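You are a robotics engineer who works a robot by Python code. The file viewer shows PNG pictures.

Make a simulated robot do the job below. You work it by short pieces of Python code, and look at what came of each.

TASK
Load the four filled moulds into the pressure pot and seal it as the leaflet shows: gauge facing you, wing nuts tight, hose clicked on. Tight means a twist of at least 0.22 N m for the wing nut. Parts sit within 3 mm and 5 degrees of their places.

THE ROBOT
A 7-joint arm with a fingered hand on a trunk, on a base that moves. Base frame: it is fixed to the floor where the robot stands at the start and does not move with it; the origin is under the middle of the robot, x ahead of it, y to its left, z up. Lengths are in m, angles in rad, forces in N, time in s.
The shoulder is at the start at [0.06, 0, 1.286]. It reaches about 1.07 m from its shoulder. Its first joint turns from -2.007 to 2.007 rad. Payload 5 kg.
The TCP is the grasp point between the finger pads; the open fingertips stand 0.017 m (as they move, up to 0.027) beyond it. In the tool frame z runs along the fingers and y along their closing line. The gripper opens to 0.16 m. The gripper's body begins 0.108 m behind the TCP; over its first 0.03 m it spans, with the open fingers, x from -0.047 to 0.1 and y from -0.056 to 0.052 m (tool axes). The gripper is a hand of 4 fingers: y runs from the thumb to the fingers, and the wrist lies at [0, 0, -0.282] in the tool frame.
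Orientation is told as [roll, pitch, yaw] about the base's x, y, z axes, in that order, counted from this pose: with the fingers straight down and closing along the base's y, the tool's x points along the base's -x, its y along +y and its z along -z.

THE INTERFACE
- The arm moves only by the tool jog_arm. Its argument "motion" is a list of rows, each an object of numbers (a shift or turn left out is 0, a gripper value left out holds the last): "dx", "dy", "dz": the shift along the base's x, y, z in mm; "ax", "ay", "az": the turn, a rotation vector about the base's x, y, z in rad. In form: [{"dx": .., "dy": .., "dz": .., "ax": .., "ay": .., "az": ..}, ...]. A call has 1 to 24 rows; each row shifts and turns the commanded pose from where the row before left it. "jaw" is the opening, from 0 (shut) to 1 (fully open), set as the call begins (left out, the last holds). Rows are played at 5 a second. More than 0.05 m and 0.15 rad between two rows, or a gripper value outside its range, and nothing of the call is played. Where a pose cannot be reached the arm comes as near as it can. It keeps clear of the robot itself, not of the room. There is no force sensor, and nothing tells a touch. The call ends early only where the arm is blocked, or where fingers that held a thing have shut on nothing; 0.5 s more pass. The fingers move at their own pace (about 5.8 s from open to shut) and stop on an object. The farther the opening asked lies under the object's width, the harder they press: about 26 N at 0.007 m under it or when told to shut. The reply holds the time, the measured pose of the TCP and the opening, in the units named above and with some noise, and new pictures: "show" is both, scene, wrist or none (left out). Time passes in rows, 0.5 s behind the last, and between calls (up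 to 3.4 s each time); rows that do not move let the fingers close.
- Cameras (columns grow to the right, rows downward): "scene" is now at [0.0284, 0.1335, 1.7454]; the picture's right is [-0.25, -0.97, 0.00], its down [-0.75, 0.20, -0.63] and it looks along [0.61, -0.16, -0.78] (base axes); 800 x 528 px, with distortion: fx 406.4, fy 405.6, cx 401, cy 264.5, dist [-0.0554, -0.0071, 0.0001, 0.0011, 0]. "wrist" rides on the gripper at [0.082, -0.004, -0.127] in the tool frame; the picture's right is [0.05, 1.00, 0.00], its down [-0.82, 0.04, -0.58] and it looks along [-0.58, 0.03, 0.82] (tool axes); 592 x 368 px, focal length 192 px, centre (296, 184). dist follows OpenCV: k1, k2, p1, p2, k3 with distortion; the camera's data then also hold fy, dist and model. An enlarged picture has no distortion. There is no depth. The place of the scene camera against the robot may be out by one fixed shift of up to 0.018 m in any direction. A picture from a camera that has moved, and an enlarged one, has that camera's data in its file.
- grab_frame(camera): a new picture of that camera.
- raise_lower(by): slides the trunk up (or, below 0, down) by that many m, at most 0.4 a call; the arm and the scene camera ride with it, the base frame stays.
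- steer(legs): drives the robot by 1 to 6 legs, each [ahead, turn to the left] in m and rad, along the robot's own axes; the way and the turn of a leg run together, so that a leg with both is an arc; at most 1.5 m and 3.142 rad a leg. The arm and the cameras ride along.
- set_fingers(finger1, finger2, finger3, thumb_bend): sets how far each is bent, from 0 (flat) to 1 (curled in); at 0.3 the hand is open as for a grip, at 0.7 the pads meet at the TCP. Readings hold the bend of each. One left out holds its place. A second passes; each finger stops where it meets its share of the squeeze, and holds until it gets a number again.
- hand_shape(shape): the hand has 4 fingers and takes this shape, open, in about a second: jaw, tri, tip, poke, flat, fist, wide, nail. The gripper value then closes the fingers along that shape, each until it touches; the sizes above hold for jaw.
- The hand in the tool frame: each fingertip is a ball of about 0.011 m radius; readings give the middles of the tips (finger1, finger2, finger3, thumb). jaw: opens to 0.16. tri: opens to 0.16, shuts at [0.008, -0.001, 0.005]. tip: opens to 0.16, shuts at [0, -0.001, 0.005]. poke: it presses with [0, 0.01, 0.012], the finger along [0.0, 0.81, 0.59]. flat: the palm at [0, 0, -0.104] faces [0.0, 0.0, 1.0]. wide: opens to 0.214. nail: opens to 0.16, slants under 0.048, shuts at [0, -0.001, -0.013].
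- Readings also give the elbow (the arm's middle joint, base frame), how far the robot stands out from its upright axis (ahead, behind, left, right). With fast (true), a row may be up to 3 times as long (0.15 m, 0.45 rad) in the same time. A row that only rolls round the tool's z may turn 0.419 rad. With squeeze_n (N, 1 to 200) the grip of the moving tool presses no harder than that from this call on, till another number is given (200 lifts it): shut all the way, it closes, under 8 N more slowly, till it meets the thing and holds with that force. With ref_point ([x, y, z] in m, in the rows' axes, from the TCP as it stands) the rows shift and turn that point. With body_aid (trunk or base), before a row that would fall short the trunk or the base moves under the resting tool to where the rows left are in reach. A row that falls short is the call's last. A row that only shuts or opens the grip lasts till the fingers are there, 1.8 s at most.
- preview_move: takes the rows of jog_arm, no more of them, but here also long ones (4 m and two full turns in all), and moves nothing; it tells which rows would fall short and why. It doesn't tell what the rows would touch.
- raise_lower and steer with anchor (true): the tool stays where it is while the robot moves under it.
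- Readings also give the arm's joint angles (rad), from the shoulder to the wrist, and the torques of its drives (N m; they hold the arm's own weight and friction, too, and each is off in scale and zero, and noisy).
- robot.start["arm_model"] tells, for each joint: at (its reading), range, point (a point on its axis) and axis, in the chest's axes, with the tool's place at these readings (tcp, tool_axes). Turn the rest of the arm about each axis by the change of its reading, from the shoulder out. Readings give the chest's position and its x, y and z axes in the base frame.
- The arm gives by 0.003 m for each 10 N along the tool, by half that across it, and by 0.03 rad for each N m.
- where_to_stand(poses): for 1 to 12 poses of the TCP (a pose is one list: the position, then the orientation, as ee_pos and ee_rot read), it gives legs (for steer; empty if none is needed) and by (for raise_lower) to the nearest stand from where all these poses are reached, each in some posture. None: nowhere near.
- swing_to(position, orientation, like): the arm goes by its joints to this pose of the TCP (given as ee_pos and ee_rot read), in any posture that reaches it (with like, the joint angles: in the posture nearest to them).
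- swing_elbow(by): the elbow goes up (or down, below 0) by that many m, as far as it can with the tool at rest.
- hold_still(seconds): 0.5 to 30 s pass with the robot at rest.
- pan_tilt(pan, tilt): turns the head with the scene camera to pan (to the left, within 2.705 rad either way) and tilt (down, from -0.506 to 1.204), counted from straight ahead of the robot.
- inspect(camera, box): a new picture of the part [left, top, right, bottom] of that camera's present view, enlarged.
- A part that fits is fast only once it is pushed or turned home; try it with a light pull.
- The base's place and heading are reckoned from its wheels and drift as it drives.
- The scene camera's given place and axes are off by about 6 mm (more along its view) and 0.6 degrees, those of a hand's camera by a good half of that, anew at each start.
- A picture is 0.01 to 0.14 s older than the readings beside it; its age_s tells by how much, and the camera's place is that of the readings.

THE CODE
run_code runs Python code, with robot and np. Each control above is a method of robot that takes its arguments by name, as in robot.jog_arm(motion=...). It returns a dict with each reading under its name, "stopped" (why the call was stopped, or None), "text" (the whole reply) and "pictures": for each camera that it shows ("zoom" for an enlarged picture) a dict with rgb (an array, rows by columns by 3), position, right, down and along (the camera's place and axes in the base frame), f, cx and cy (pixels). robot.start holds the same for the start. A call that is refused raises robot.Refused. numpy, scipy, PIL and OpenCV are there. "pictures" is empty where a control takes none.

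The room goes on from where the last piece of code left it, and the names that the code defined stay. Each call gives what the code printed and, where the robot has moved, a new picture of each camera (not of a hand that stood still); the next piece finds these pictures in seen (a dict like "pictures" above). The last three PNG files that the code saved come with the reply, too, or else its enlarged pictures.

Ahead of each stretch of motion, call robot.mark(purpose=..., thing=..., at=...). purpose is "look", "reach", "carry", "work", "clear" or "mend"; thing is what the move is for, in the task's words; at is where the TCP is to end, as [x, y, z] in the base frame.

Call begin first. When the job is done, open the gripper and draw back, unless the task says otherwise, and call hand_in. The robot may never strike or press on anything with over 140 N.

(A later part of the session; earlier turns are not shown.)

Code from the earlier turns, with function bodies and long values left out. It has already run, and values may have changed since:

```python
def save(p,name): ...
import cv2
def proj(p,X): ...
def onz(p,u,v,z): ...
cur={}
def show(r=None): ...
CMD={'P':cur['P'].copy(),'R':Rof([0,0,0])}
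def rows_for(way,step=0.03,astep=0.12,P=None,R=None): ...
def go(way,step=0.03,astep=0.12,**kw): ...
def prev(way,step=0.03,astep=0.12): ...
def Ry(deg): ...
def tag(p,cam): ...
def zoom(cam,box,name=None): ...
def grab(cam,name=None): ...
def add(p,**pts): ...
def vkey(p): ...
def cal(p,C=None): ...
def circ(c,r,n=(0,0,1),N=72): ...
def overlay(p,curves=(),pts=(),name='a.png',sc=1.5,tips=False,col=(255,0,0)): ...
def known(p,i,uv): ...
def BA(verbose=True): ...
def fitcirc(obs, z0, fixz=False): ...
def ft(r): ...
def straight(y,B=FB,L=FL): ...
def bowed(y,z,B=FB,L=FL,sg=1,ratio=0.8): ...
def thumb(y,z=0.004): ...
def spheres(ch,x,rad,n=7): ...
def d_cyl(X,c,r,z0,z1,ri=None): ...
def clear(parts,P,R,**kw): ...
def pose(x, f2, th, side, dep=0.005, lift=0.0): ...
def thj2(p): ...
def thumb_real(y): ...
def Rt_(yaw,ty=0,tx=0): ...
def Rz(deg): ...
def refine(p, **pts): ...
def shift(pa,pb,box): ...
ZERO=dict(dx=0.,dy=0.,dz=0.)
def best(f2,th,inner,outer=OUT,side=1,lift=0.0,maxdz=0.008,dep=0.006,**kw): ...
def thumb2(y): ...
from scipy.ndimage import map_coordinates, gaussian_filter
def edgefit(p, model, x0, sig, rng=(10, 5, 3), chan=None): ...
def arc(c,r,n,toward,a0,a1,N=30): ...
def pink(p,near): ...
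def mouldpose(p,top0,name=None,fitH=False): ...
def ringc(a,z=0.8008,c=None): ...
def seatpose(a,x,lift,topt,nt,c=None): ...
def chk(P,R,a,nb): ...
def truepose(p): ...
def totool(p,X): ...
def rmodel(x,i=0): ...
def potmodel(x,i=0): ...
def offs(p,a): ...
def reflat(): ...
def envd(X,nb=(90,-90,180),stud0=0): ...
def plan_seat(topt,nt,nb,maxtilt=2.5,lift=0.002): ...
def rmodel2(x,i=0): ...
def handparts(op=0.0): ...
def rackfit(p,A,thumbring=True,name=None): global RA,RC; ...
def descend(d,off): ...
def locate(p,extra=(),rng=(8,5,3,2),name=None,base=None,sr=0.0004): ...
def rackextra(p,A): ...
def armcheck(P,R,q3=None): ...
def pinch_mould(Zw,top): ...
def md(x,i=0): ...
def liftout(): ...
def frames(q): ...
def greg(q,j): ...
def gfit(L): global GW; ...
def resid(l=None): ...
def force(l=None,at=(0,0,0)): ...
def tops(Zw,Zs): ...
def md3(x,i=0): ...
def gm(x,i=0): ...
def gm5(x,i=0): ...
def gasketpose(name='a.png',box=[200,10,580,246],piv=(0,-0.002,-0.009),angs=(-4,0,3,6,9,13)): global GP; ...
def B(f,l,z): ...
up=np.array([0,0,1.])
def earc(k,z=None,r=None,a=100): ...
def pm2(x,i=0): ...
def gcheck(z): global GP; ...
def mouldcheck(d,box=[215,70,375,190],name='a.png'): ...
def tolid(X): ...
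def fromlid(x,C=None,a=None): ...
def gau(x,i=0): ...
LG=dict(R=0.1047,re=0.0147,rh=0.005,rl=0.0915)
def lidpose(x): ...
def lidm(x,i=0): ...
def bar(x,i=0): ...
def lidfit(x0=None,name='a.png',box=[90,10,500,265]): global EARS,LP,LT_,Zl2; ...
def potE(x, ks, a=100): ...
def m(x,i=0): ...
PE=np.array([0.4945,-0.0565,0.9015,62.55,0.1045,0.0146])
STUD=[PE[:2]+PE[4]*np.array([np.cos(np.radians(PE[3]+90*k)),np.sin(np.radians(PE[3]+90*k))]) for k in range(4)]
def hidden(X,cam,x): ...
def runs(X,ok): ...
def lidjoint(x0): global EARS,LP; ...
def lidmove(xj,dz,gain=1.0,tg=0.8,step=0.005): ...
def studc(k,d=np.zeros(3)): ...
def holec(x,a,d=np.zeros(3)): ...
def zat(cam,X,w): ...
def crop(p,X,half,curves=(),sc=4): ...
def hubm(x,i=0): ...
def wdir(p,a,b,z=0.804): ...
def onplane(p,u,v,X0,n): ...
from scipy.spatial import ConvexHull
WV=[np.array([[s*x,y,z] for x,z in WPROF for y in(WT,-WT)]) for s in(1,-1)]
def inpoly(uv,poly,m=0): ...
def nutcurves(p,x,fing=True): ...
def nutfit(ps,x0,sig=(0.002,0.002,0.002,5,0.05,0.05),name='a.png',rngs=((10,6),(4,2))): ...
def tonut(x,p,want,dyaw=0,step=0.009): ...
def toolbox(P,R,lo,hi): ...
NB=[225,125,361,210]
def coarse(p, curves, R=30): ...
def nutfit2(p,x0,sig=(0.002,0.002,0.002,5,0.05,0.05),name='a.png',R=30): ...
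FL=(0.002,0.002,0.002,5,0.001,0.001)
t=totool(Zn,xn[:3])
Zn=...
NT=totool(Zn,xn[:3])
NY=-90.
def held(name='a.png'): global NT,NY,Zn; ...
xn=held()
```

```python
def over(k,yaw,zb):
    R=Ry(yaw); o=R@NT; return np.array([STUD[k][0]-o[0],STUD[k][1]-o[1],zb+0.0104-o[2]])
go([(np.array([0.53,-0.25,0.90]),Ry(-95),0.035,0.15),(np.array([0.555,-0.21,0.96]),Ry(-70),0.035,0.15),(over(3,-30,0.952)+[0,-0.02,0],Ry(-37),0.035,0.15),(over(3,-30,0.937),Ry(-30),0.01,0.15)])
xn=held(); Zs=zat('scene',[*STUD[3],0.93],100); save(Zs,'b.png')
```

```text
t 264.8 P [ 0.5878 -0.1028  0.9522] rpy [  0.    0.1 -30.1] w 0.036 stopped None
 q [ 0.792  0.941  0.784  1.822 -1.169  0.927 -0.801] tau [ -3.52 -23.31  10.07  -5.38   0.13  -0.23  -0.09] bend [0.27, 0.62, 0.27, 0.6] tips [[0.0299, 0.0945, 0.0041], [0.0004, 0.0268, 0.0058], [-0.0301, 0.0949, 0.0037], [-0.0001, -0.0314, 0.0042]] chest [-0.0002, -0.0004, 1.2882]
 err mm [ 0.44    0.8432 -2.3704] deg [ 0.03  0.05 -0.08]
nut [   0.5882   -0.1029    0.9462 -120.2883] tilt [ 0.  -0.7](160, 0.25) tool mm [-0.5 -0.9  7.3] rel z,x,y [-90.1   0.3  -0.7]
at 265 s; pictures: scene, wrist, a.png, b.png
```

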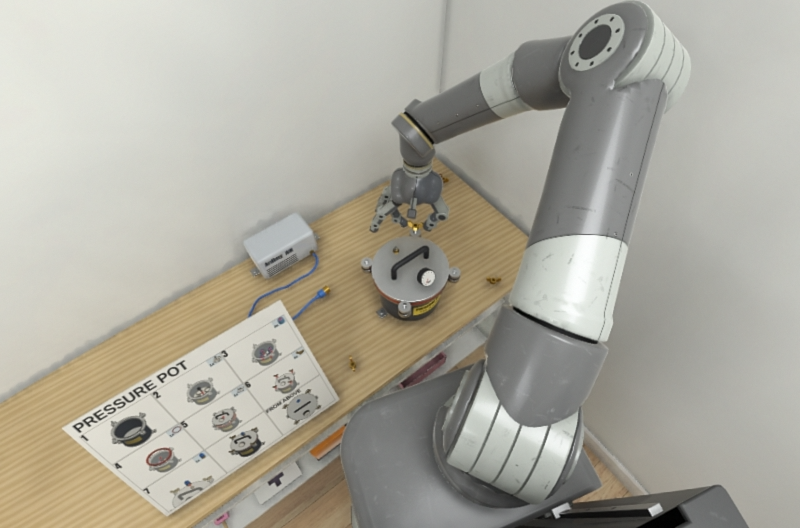

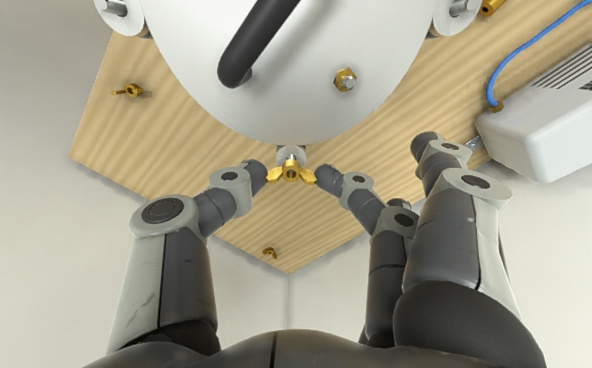

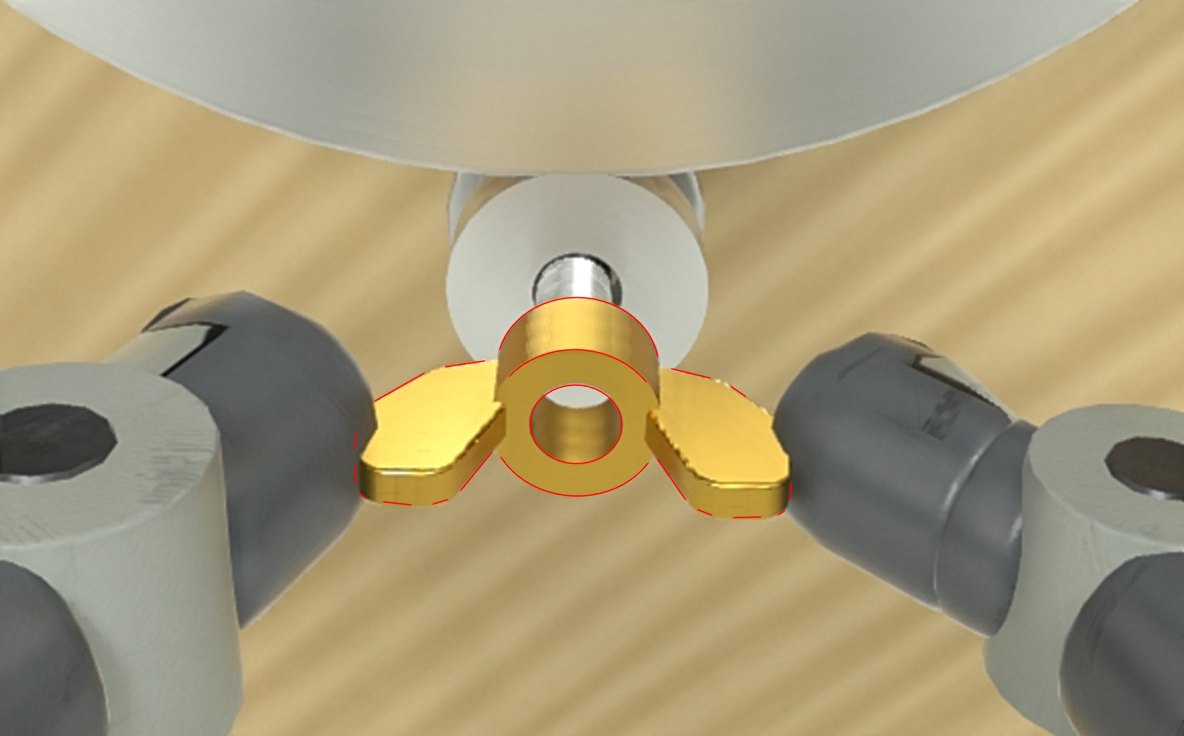

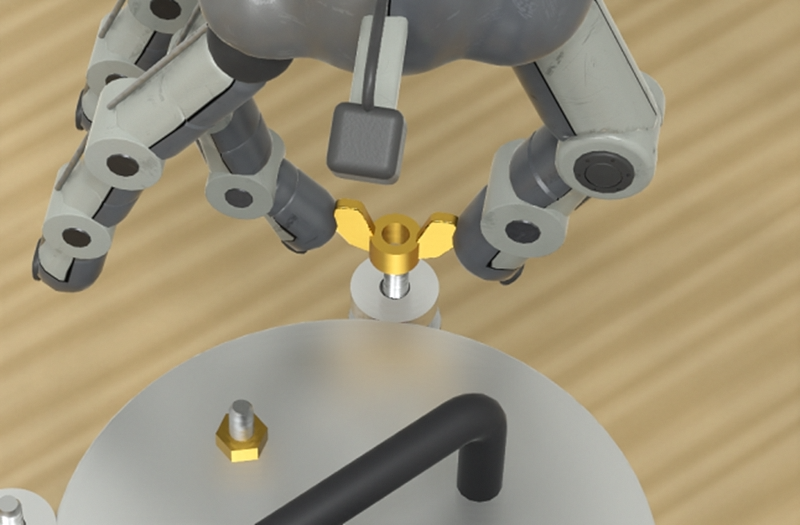

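```python
LZ=0.9172
LID0=np.array([PE[0]+0.0001,PE[1]+0.0003,LZ,PE[3]+45,0,0])
def handmask(p,X):
    # True where X is not hidden by fingers or the held nut
    P_,R_=truepose(p) if p['cam']=='wrist' else (cur['P'],cur['R']); o=R_.T@(cal(p)['position']-P_); Y=(X-P_)@R_; d=o-Y; L=np.linalg.norm(d,axis=1); d/=L[:,None]; ok=np.ones(len(X),bool)
    T=np.array(cur['fingertips']); S=[]
    for j in range(4):
        s=-1 if j==3 else 1; t=T[j]; kn=np.array([t[0],s*(0.052+0.42*abs(t[1])),-0.057]); b=np.array([t[0],s*0.04,-0.115])
        S+=[(q,0.0145) for q in np.linspace(t,kn,8)]+[(q,0.017) for q in np.linspace(kn,b,6)]
    for q,r in S:
        s=np.clip(((q-Y)*d).sum(1),0,L); ok&=np.linalg.norm(Y+d*s[:,None]-q,axis=1)>r
    return ok
def lidview(k,xn=None,name='b.png'):
    # offset of the lid as the wrist camera sees it
    Zw=zoom('wrist',[80,0,510,267]); Ze=zat('wrist',[*STUD[k],0.922],100); c,Q=lidpose(LID0); V=[]
    for p in (Zw,Ze):
        L=[]; q=cal(p); cs=[circ(c,LG['rl'],N=200)]
        for j in range(4):
            o=np.array([*(STUD[j]-PE[:2]),0]); cs.append(arc(c+o,LG['re'],up,o,-140,140))
        for X in cs:
            uv=proj(q,X); ok=handmask(p,X)&(uv[:,0]>4)&(uv[:,0]<588)&(uv[:,1]>4)&(uv[:,1]<364)&((X-q['position'])@q['along']>0.02)
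            if xn is not None:
                cn,Qn=lidpose(xn); h=proj(q,cn+np.vstack(WV+[circ([0,0,0],0.008),circ([0,0,-0.0104],0.008)])@Qn.T); ok&=~inpoly(uv,h[ConvexHull(h).vertices],3)
            L+=runs(X,ok)
        V.append(L)
    s0=np.array([*STUD[k],LZ])
    m=lambda x,i=0:[(X-s0)@Rz(x[3]).T+s0+x[:3] for X in V[i]]
    x,e=edgefit([Zw],m,np.zeros(4),[0.002,0.002,0.002,0.2],rng=(6,3)); x,e=edgefit([Zw,Ze],m,x,[0.002,0.002,0.002,0.2],rng=(5,3,2))
    print('lidview',x[:3]*1000,x[3].round(2),e); d=x[:3]
    if name: overlay(Ze,m(x,1)+[circ(s0+d,0.004)]+studc(k,d),name=name,sc=2)
    return d,Zw
d,Zw=lidview(3,xn)
c,Q=lidpose(xn); bt=c-Q[:,2]*0.0104; print('stud in tool',totool(Zw,np.array([*STUD[3],0.9305])+d)*1000,'nut bottom',totool(Zw,bt)*1000)
Znip=zoom('wrist',[315,58,375,96],'c.png')
```

```text
lidview [0.8837 1.1578 1.0922] -0.01 (186, 0.5)
stud in tool [-0.7508 -1.4672 21.865 ] nut bottom [-0.6084 -0.8651 17.7028]
at 265 s; pictures: b.png, c.png
```

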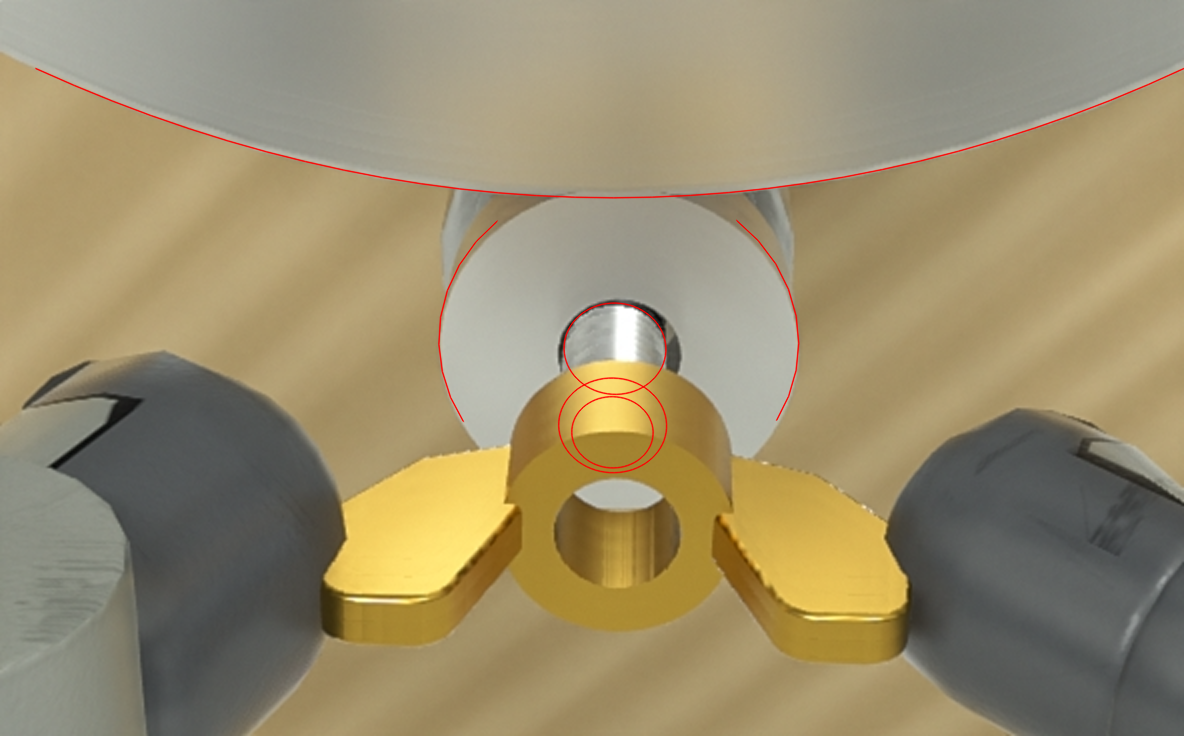

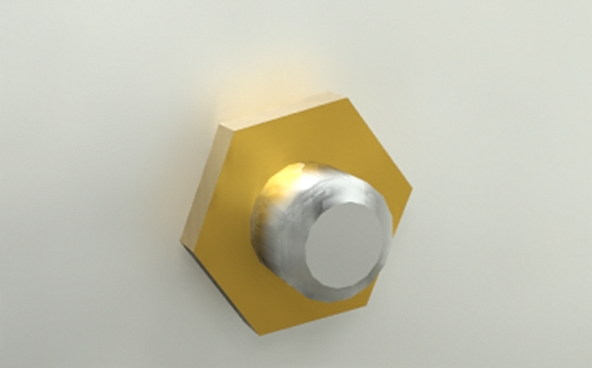

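```python
P1=CMD['P']+CMD['R']@np.array([-0.0004,-0.0006,0.002])
go([(P1,None),(P1+[0,0,-0.0055],None,0.002)]); print(force())
def rel(k,name='b.png'):
    global xn,d,Zw
    xn=held(None); d,Zw=lidview(k,xn,name); c,Q=lidpose(xn); bt=c-Q[:,2]*0.0104; s=totool(Zw,np.array([*STUD[k],0.9305])+d); b=totool(Zw,bt)
    print('stud in tool',s*1000,'nut bottom',b*1000,'stud-nut',(s-b)*1000); return s-b
e=rel(3); Zs=zat('scene',[*STUD[3],0.93],80); save(Zs,'c.png')
```

```text
t 265.8 P [ 0.5879 -0.1034  0.947 ] rpy [  0.1   0.  -30.1] w 0.036 stopped None
 q [ 0.791  0.949  0.775  1.82  -1.175  0.916 -0.796] tau [ -2.78 -23.07  10.07  -5.72   0.01  -0.16  -0.12] bend [0.27, 0.62, 0.27, 0.6] tips [[0.0299, 0.0945, 0.0041], [0.0004, 0.0268, 0.0058], [-0.0301, 0.0949, 0.0037], [-0.0001, -0.0314, 0.0042]] chest [-0.0, -0.0003, 1.2882]
 err mm [ 0.4936  0.9629 -0.0704] deg [ 0.1  -0.06 -0.08]
(array([-0.1, -0.1,  0.1]), 1.2)
nut [   0.5879   -0.1052    0.9398 -120.2006] tilt [ 0.2 -1.2](156, 0.24) tool mm [-0.5 -0.9  7.2] rel z,x,y [-89.9   0.8  -1. ]
lidview [0.8861 0.3198 0.4438] -0.02 (180, 0.5)
stud in tool [-0.2903 -0.0255 16.0035] nut bottom [-0.6615 -0.7549 17.5527] stud-nut [ 0.3712  0.7294 -1.5492]
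at 266 s; pictures: scene, wrist, b.png, c.png
```

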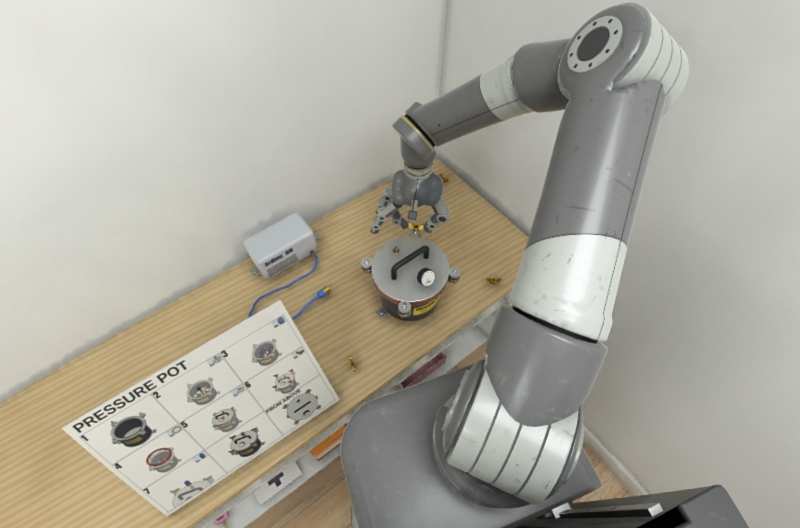

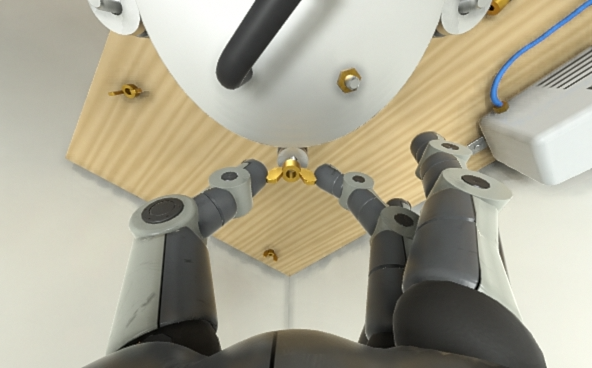

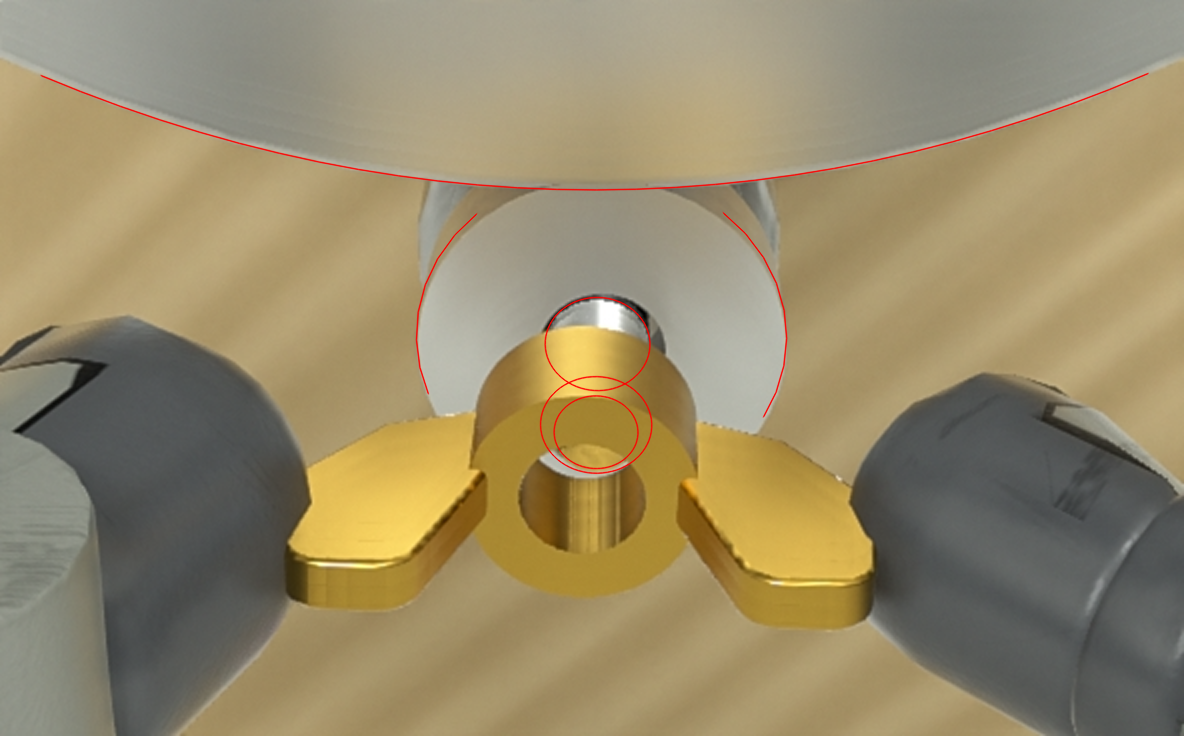

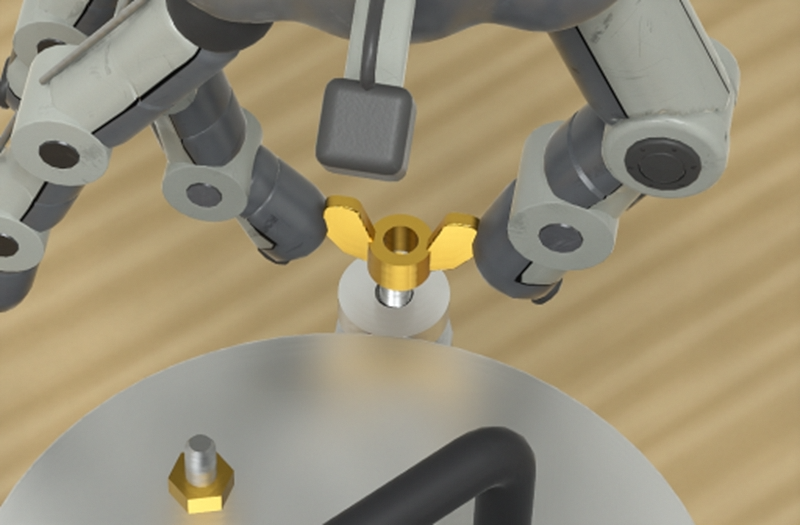

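```python
P1=CMD['P']+CMD['R']@np.array([0.0001,0.0006,0.0003])
go([(P1,None),(P1+[0,0,-0.003],None,0.0015)]); print(force())
e=rel(3); Zs=zat('scene',[*STUD[3],0.93],80); save(Zs,'c.png')
```

```text
t 266.7 P [ 0.5861 -0.105   0.9428] rpy [  0.1   0.  -30.1] w 0.036 stopped None
 q [ 0.787  0.955  0.77   1.822 -1.178  0.908 -0.787] tau [ -2.47 -23.     9.34  -5.13  -0.06  -0.06  -0.07] bend [0.27, 0.62, 0.27, 0.6] tips [[0.0299, 0.0945, 0.0041], [0.0004, 0.0268, 0.0058], [-0.0301, 0.0949, 0.0037], [-0.0001, -0.0314, 0.0042]] chest [-0.0001, -0.0004, 1.2882]
 err mm [-1.5198 -1.2068 -0.9704] deg [ 0.1  -0.06 -0.08]
(array([0.3, 0.4, 1. ]), 1.1)
nut [   0.5882   -0.1045    0.936  -119.963 ] tilt [-0.8 -3.7](148, 0.22) tool mm [-0.6 -0.7  7. ] rel z,x,y [-89.7   1.   -3.7]
lidview [1.6018 0.7282 0.2858] -0.03 (169, 0.52)
stud in tool [-0.9277  0.0203 12.1829] nut bottom [-1.3094 -0.5601 17.3526] stud-nut [ 0.3816  0.5804 -5.1697]
at 267 s; pictures: scene, wrist, b.png, c.png
```

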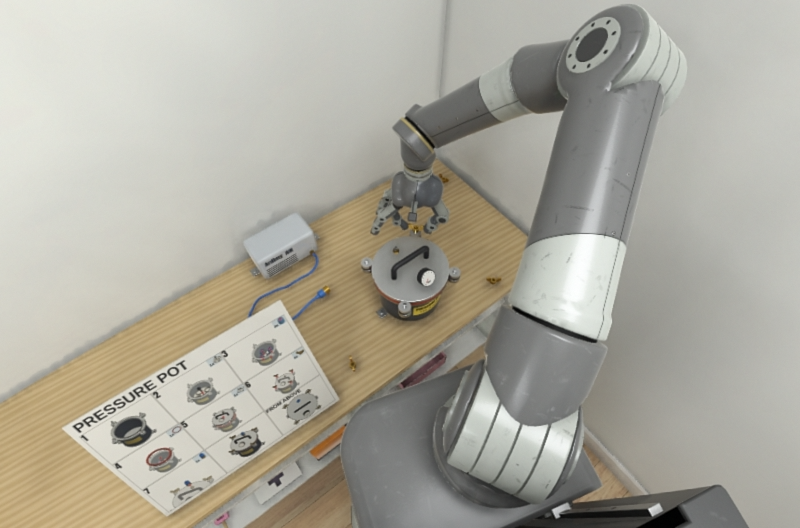

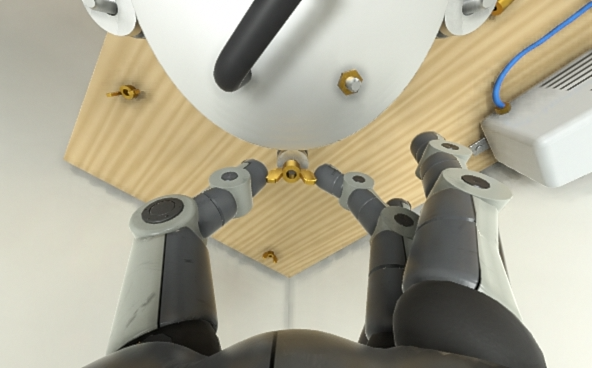

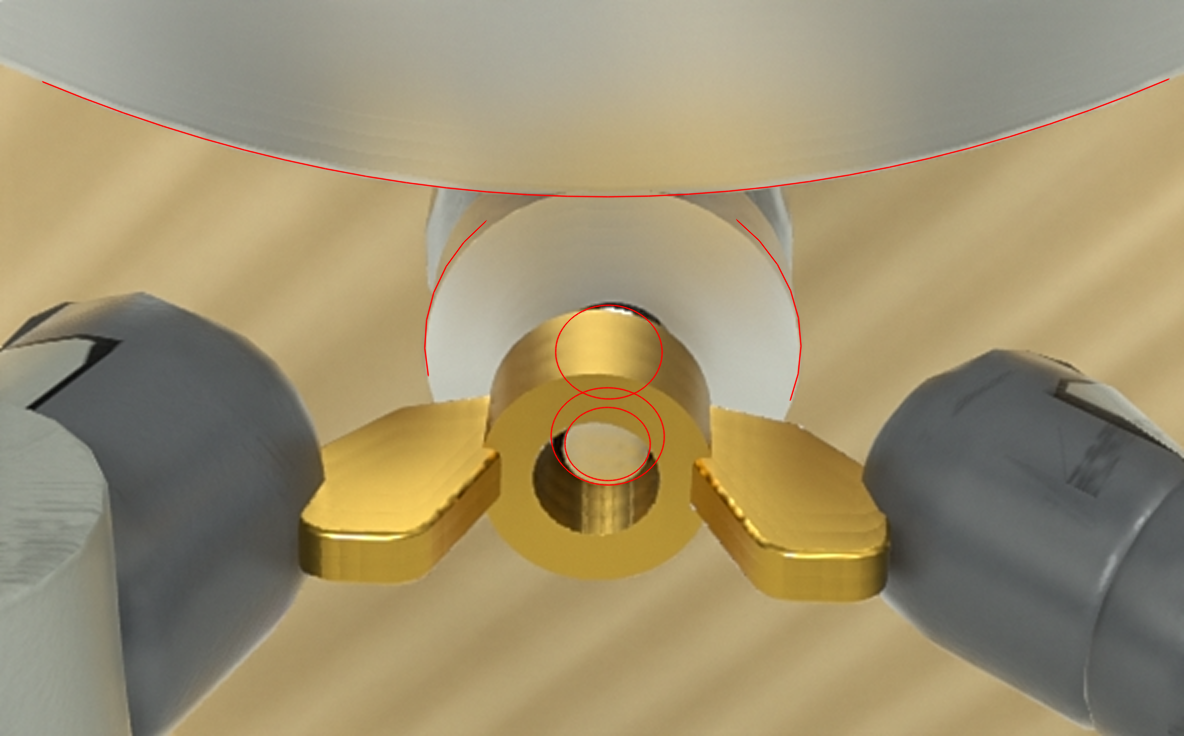

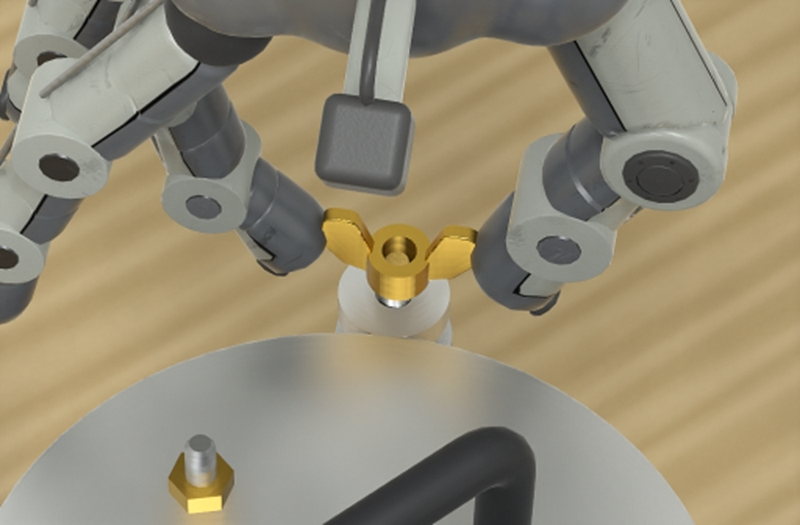

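```python
P1=CMD['P']+CMD['R']@np.array([-0.0005,0.0005,0.0005])
go([(P1,None),(P1+[0,0,-0.0028],None,0.0015)]); print(force())
e=rel(3); Zs=zat('scene',[*STUD[3],0.93],80); save(Zs,'c.png')
```

```text
t 267.7 P [ 0.5878 -0.104   0.9383] rpy [  0.    0.1 -30.1] w 0.0359 stopped None
 q [ 0.782  0.962  0.764  1.815 -1.18   0.906 -0.785] tau [ -3.05 -23.42  10.06  -5.31   0.1   -0.14  -0.02] bend [0.27, 0.62, 0.27, 0.6] tips [[0.0299, 0.0945, 0.0041], [0.0004, 0.0268, 0.0058], [-0.0301, 0.0949, 0.0037], [-0.0001, -0.0314, 0.0042]] chest [-0.0, -0.0004, 1.2882]
 err mm [-0.5028 -0.3898 -2.1704] deg [ 0.03  0.05 -0.08]
(array([ 0.1, -0.5, -0.2]), 1.6)
nut [   0.5882   -0.1039    0.9327 -120.2933] tilt [-0.2 -0. ](156, 0.25) tool mm [-0.7 -0.9  7.5] rel z,x,y [-90.1  -0.2  -0.3]
lidview [0.2198 1.2168 0.7559] 0.05 (170, 0.48)
stud in tool [ 0.1657 -0.9408  8.9555] nut bottom [-0.7223 -0.9591 17.8906] stud-nut [ 0.888   0.0183 -8.935 ]
at 268 s; pictures: scene, wrist, b.png, c.png
```

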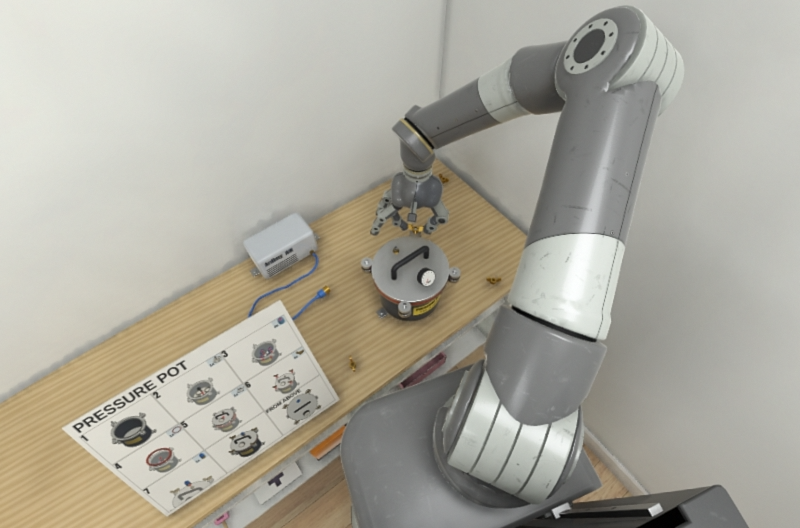

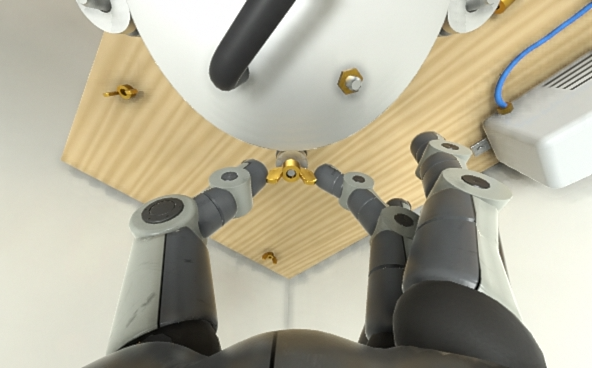

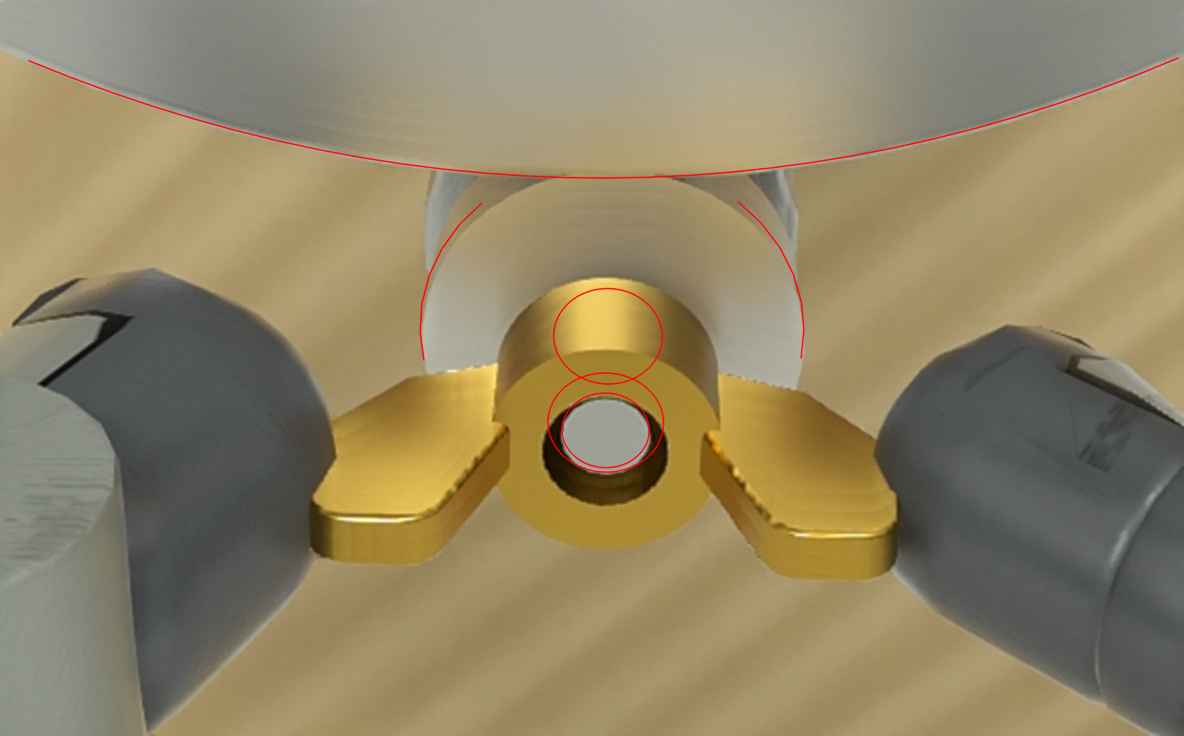

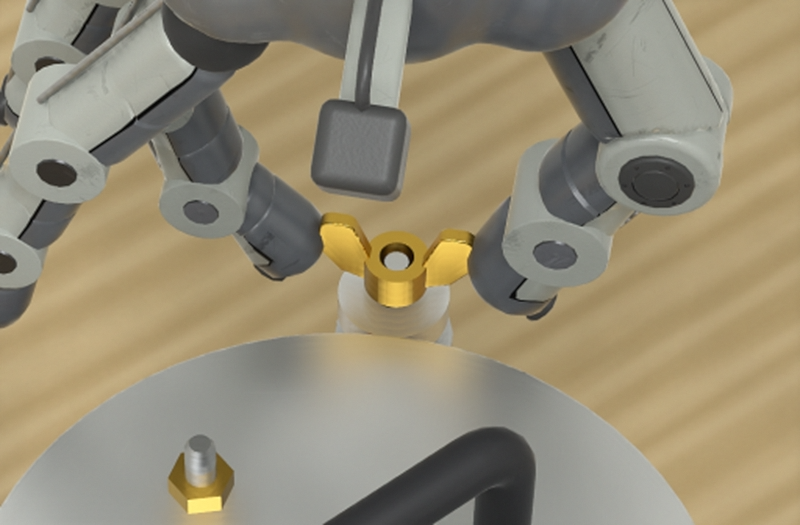

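```python
def studdepth(xn,h0,name='c.png'):
    Z=zat('wrist',xn[:3],90); x=nutfit([Z],xn,name=None,rngs=((4,2),)); c,Q=lidpose(x); best=None
    for h in np.arange(h0-0.002,h0+0.0021,0.001):
        m=lambda y,i=0:[circ(c+up*y[0]+cur['R'][:,1]*y[1],0.00305,N=40)]
        y,e=edgefit(Z,m,[h,0],[0.002,0.0005],rng=(3,2))
        if best is None or e[0]-20*e[1]>best[1][0]-20*best[1][1]: best=(y,e)
    print('stud top above hub top mm',best[0]*1000,best[1]); 
    if name: overlay(Z,m(best[0]),name=name,sc=2)
    return best[0][0]
h=studdepth(xn,-0.0025,None)
go([(CMD['P']+[0,0,-0.0026],None,0.0013)]); print(force())
e=rel(3); h=studdepth(xn,h+0.0015)
```

```text
nut [   0.588    -0.1038    0.9332 -119.9749] tilt [-0.  -0.4](154, 0.26) tool mm [-0.4 -0.9  7.1] rel z,x,y [-89.7   0.1  -0.5]
stud top above hub top mm [-2.0463  0.0077] (40, 0.23)
t 268.3 P [ 0.5895 -0.1027  0.9392] rpy [  0.    0.  -30.1] w 0.0359 stopped None
 q [ 0.778  0.962  0.763  1.815 -1.182  0.904 -0.784] tau [ -4.11 -22.02  10.17  -5.55   0.25  -0.39  -0.07] bend [0.27, 0.62, 0.27, 0.6] tips [[0.0299, 0.0945, 0.0041], [0.0004, 0.0268, 0.0058], [-0.0301, 0.0949, 0.0037], [-0.0001, -0.0314, 0.0042]] chest [-0.0004, -0.0005, 1.2882]
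 err mm [1.1972 0.9102 1.3296] deg [ 0.    0.   -0.08]
(array([-0.8, -1.7,  2.3]), 1.6)
nut [   0.5886   -0.104     0.9323 -120.5398] tilt [-0.5  0. ](160, 0.26) tool mm [-0.6 -1.   6.8] rel z,x,y [-90.2  -0.3  -0.3]
lidview [0.6227 0.9051 0.274 ] -0.05 (163, 0.49)
stud in tool [ 0.1313 -1.1706  8.3981] nut bottom [-0.6798 -1.0932 17.2455] stud-nut [ 0.8111 -0.0774 -8.8474]
nut [   0.5885   -0.104     0.9326 -120.3053] tilt [-0.3 -0.3](160, 0.3) tool mm [-0.5 -1.1  6.6] rel z,x,y [-89.9   0.   -0.4]
stud top above hub top mm [-2.0348 -0.0041] (40, 0.2)
at 268 s; pictures: scene, wrist, b.png, c.png
```

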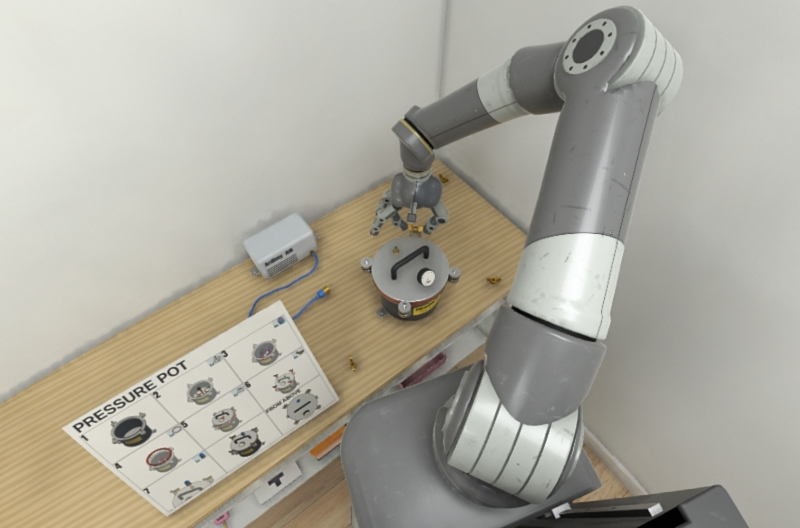

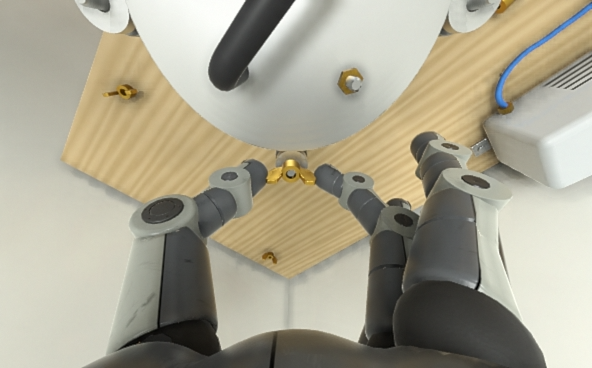

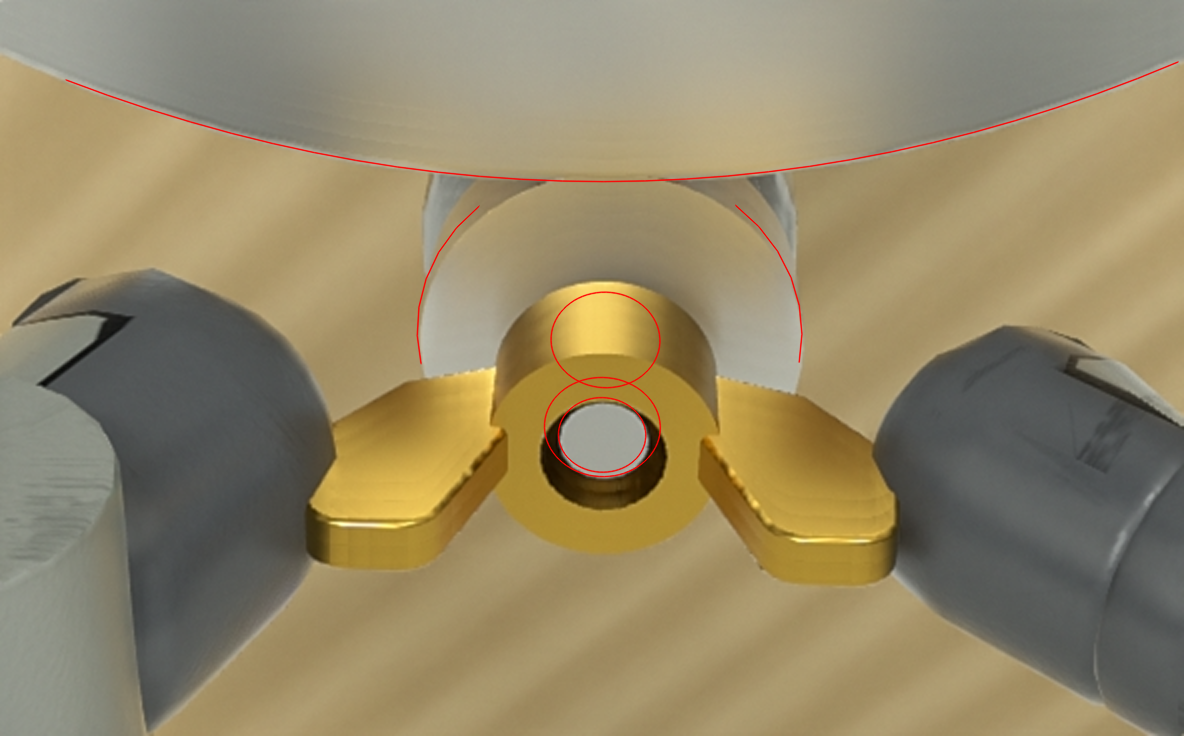

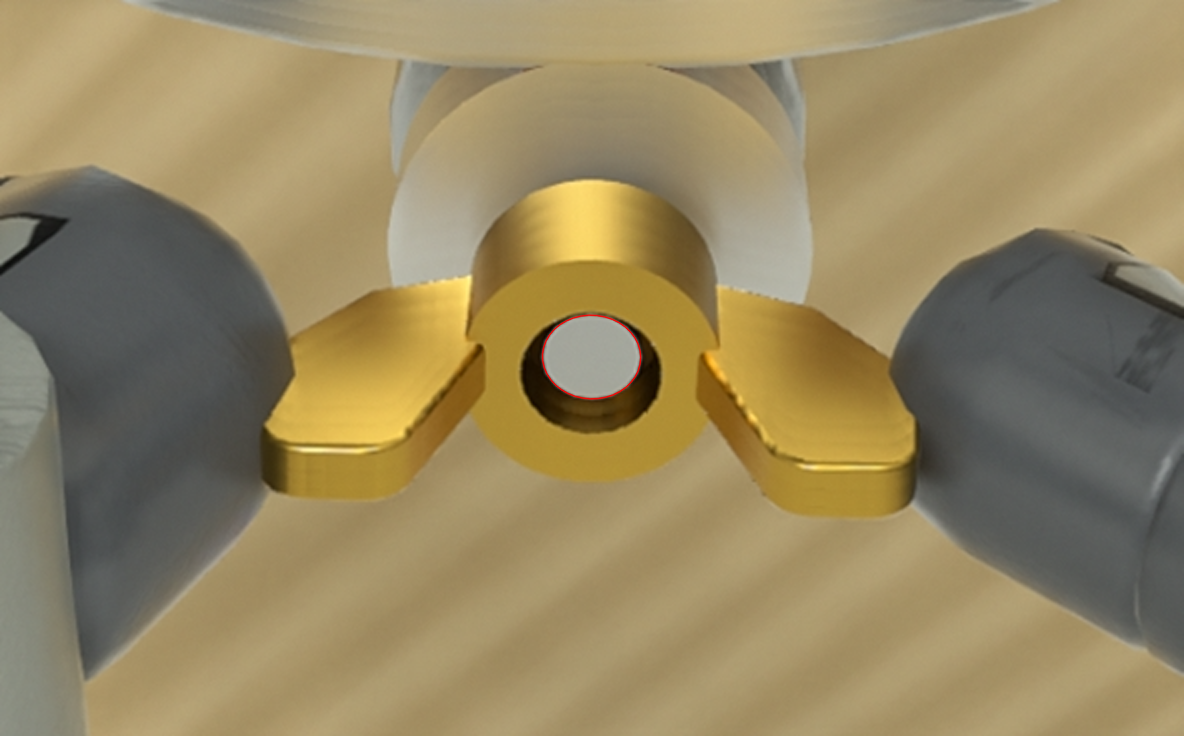

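```python
def yawof(R): return np.degrees(np.arctan2(-R[0,1],R[1,1]))
def turnway(P0,R0,deg,dz=0,piv=(0,-0.001,0),st=14):
    n=int(np.ceil(abs(deg)/st)); A=P0+R0@np.array(piv); W=[]
    for i in range(1,n+1):
        R=Rz(deg*i/n)@R0; W.append((A-R@np.array(piv)+[0,0,dz*i/n],R,0.05,0.42))
    return W
robot.mark(purpose='work',thing='wing nut',at=[float(STUD[3][0]),float(STUD[3][1]),0.936])
go(turnway(CMD['P'],CMD['R'],-200,dz=0.0),fast=True); print(force(),resid(cur)[-1])
e=rel(3); h=studdepth(xn,h+0.001)
```

```text
t 271.6 P [ 0.587  -0.1052  0.9379] rpy [ -0.2  -0.2 129.6] w 0.0358 stopped None
 q [ 0.353  0.787  0.192  1.817 -0.415  0.649  2.278] tau [ -3.39 -24.11   2.9   -6.47  -0.06  -0.05  -0.08] bend [0.27, 0.62, 0.27, 0.61] tips [[0.0299, 0.0945, 0.0041], [0.0004, 0.028, 0.0058], [-0.0301, 0.0949, 0.0037], [-0.0001, -0.0314, 0.0042]] chest [-0.0003, -0.001, 1.2876]
 err mm [-0.0367 -0.081   0.0296] deg [ 0.29  0.01 -0.4 ]
(array([ 0.2, -0.3,  0.4]), 1.1) 0.016368838927786497
nut [ 0.5878 -0.105   0.9295 40.4795] tilt [ 0.3 -0.1](158, 0.26) tool mm [-0.5 -0.4  6.7] rel z,x,y [-89.1  -0.   -0.1]
lidview [ 0.6901 -0.3005 -1.9223] -0.19 (112, 0.26)
stud in tool [-0.4194 -0.5425  7.6925] nut bottom [-0.5391 -0.4357 17.1392] stud-nut [ 0.1197 -0.1068 -9.4466]
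nut [ 0.5879 -0.1051  0.9297 40.7532] tilt [0.4 0.3](156, 0.27) tool mm [-0.4 -0.4  6.5] rel z,x,y [-88.9   0.2  -0.4]
stud top above hub top mm [-1.3676  0.0008] (40, 0.04)
at 272 s; pictures: scene, wrist, b.png, c.png
```

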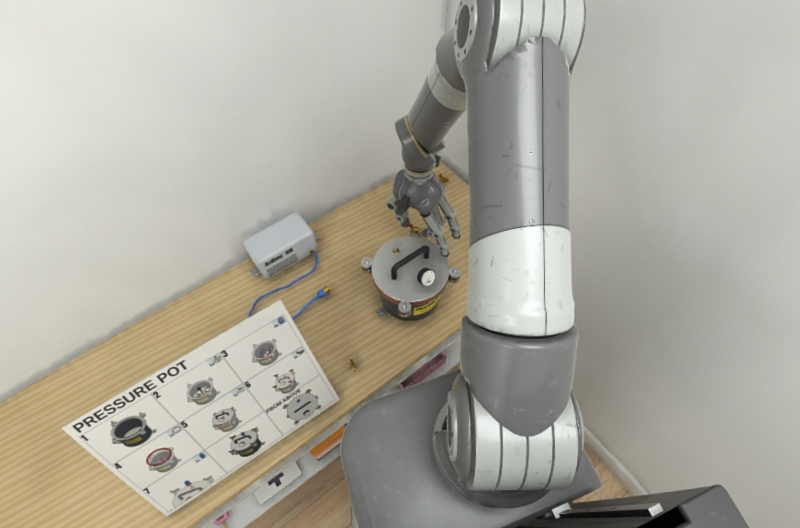

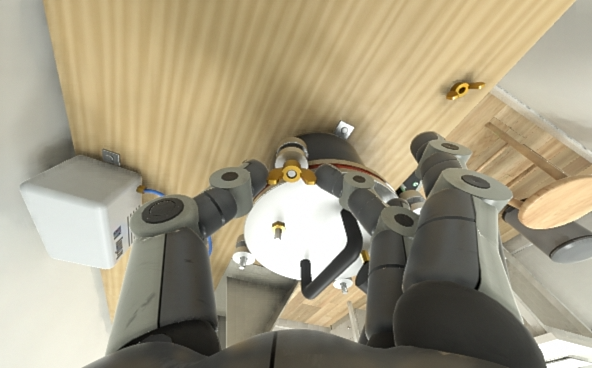

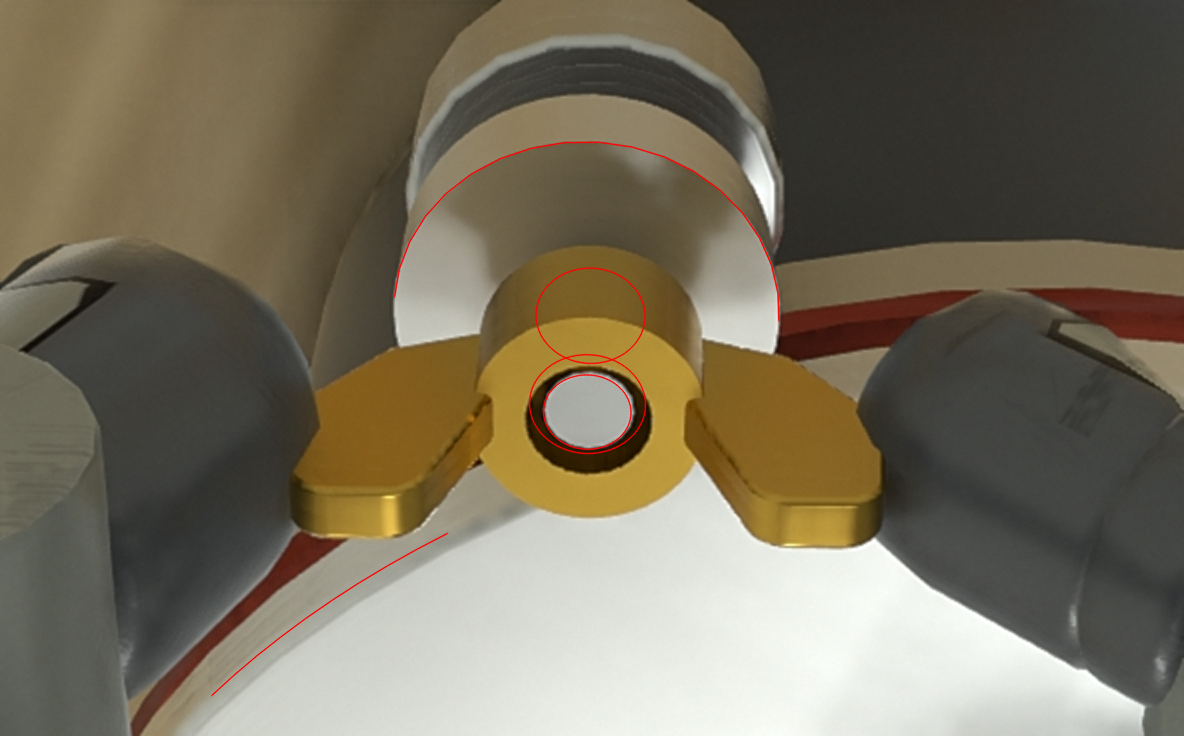

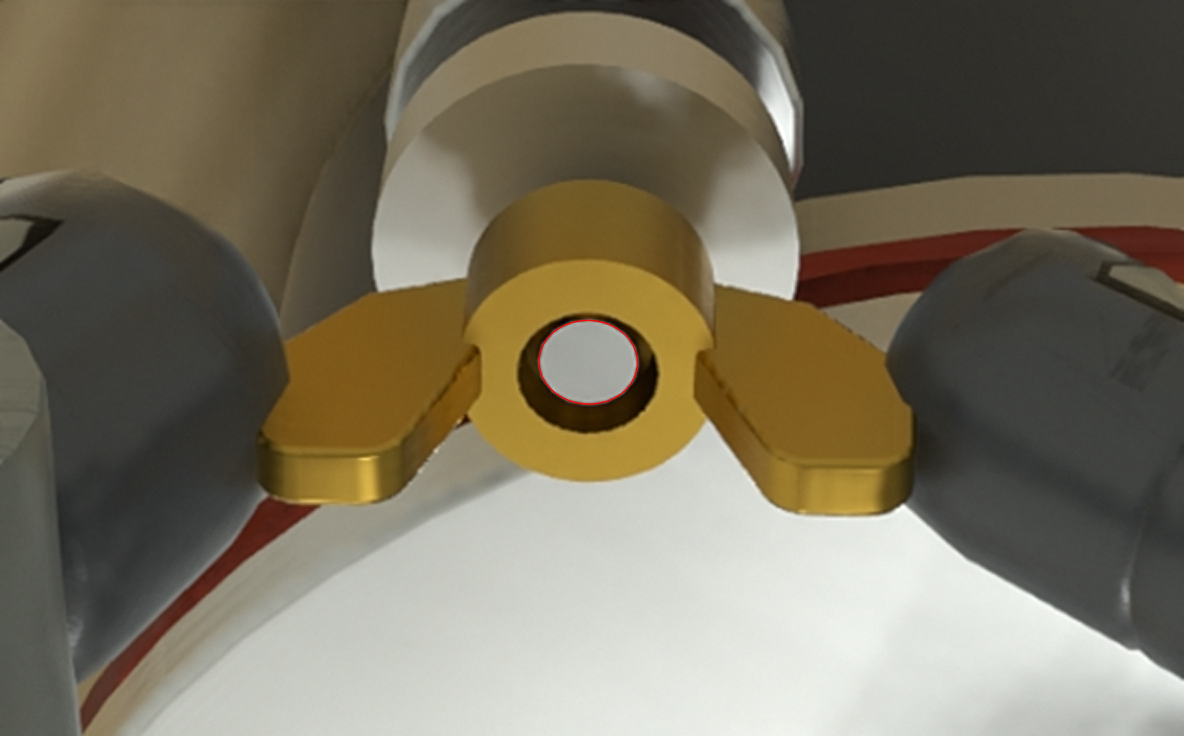

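```python
TH=np.array([0,-0.0375,0])
def thumbat(k,ang,rho,yaw,z):
    R=Ry(yaw); o=R@TH; a=np.radians(ang)
    return (np.array([STUD[k][0]+rho*np.cos(a)-o[0],STUD[k][1]+rho*np.sin(a)-o[1],z]),R,0.05,0.42)
def spin(k,a0,a1,y0,y1,z0,z1,rho=0.0225,st=33):
    n=int(np.ceil(abs(a1-a0)/st-1e-6)); return [thumbat(k,a0+(a1-a0)*i/n,rho,y0+(y1-y0)*i/n,z0+(z1-z0)*i/n) for i in range(1,n+1)]
def onstud(k,w,h0,name='a.png'):
    global xn,Zn
    Zn=zat('wrist',[*STUD[k],0.9305-h0],120); best=None
    import io,contextlib
    xn=nutfit2(Zn,[*STUD[k],0.9305-h0,w,0,0],(0.002,0.002,0.002,15,0.002,0.002),name=name,R=20)
    return xn
ft(robot.jog_arm(motion=[ZERO],jaw=0.05/0.16,squeeze_n=200))
W=[thumbat(3,195,0.035,-229,0.940),thumbat(3,165,0.026,-226,0.941)]+spin(3,165,-560,-226,-130,0.941,0.940)
print(len(W)); go(W); print(force())
Zn=zat('wrist',[*STUD[3],0.93],120); save(Zn,'a.png'); Zs=zat('scene',[*STUD[3],0.93],80); save(Zs,'b.png')
```

```text
273.1 tip 0.0496 [0.02, 0.57, 0.01, 0.57] [[0.03, 0.1242, -0.0141], [0.0001, 0.036, 0.0065], [-0.0301, 0.1239, -0.0141], [-0.0003, -0.0373, 0.0038]] None
24
t 279.1 P [ 0.5941 -0.1221  0.9418] rpy [   0.     0.1 -129.9] w 0.052 stopped None
 q [ 0.644  0.874  0.541  1.782 -0.881  0.791  0.773] tau [ -3.3  -24.47   7.51  -6.36   0.05  -0.4   -0.03] bend [0.01, 0.57, 0.02, 0.56] tips [[0.0301, 0.126, -0.0148], [0.0001, 0.036, 0.0065], [-0.0301, 0.1239, -0.0141], [0.0004, -0.04, 0.0039]] chest [-0.0006, -0.0013, 1.2873]
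 err mm [-0.7183 -1.0191  1.8   ] deg [ 0.04 -0.04  0.11]
(array([-0.6, -0.7, -0.2]), 2.2)
at 279 s; pictures: scene, wrist, a.png, b.png
```

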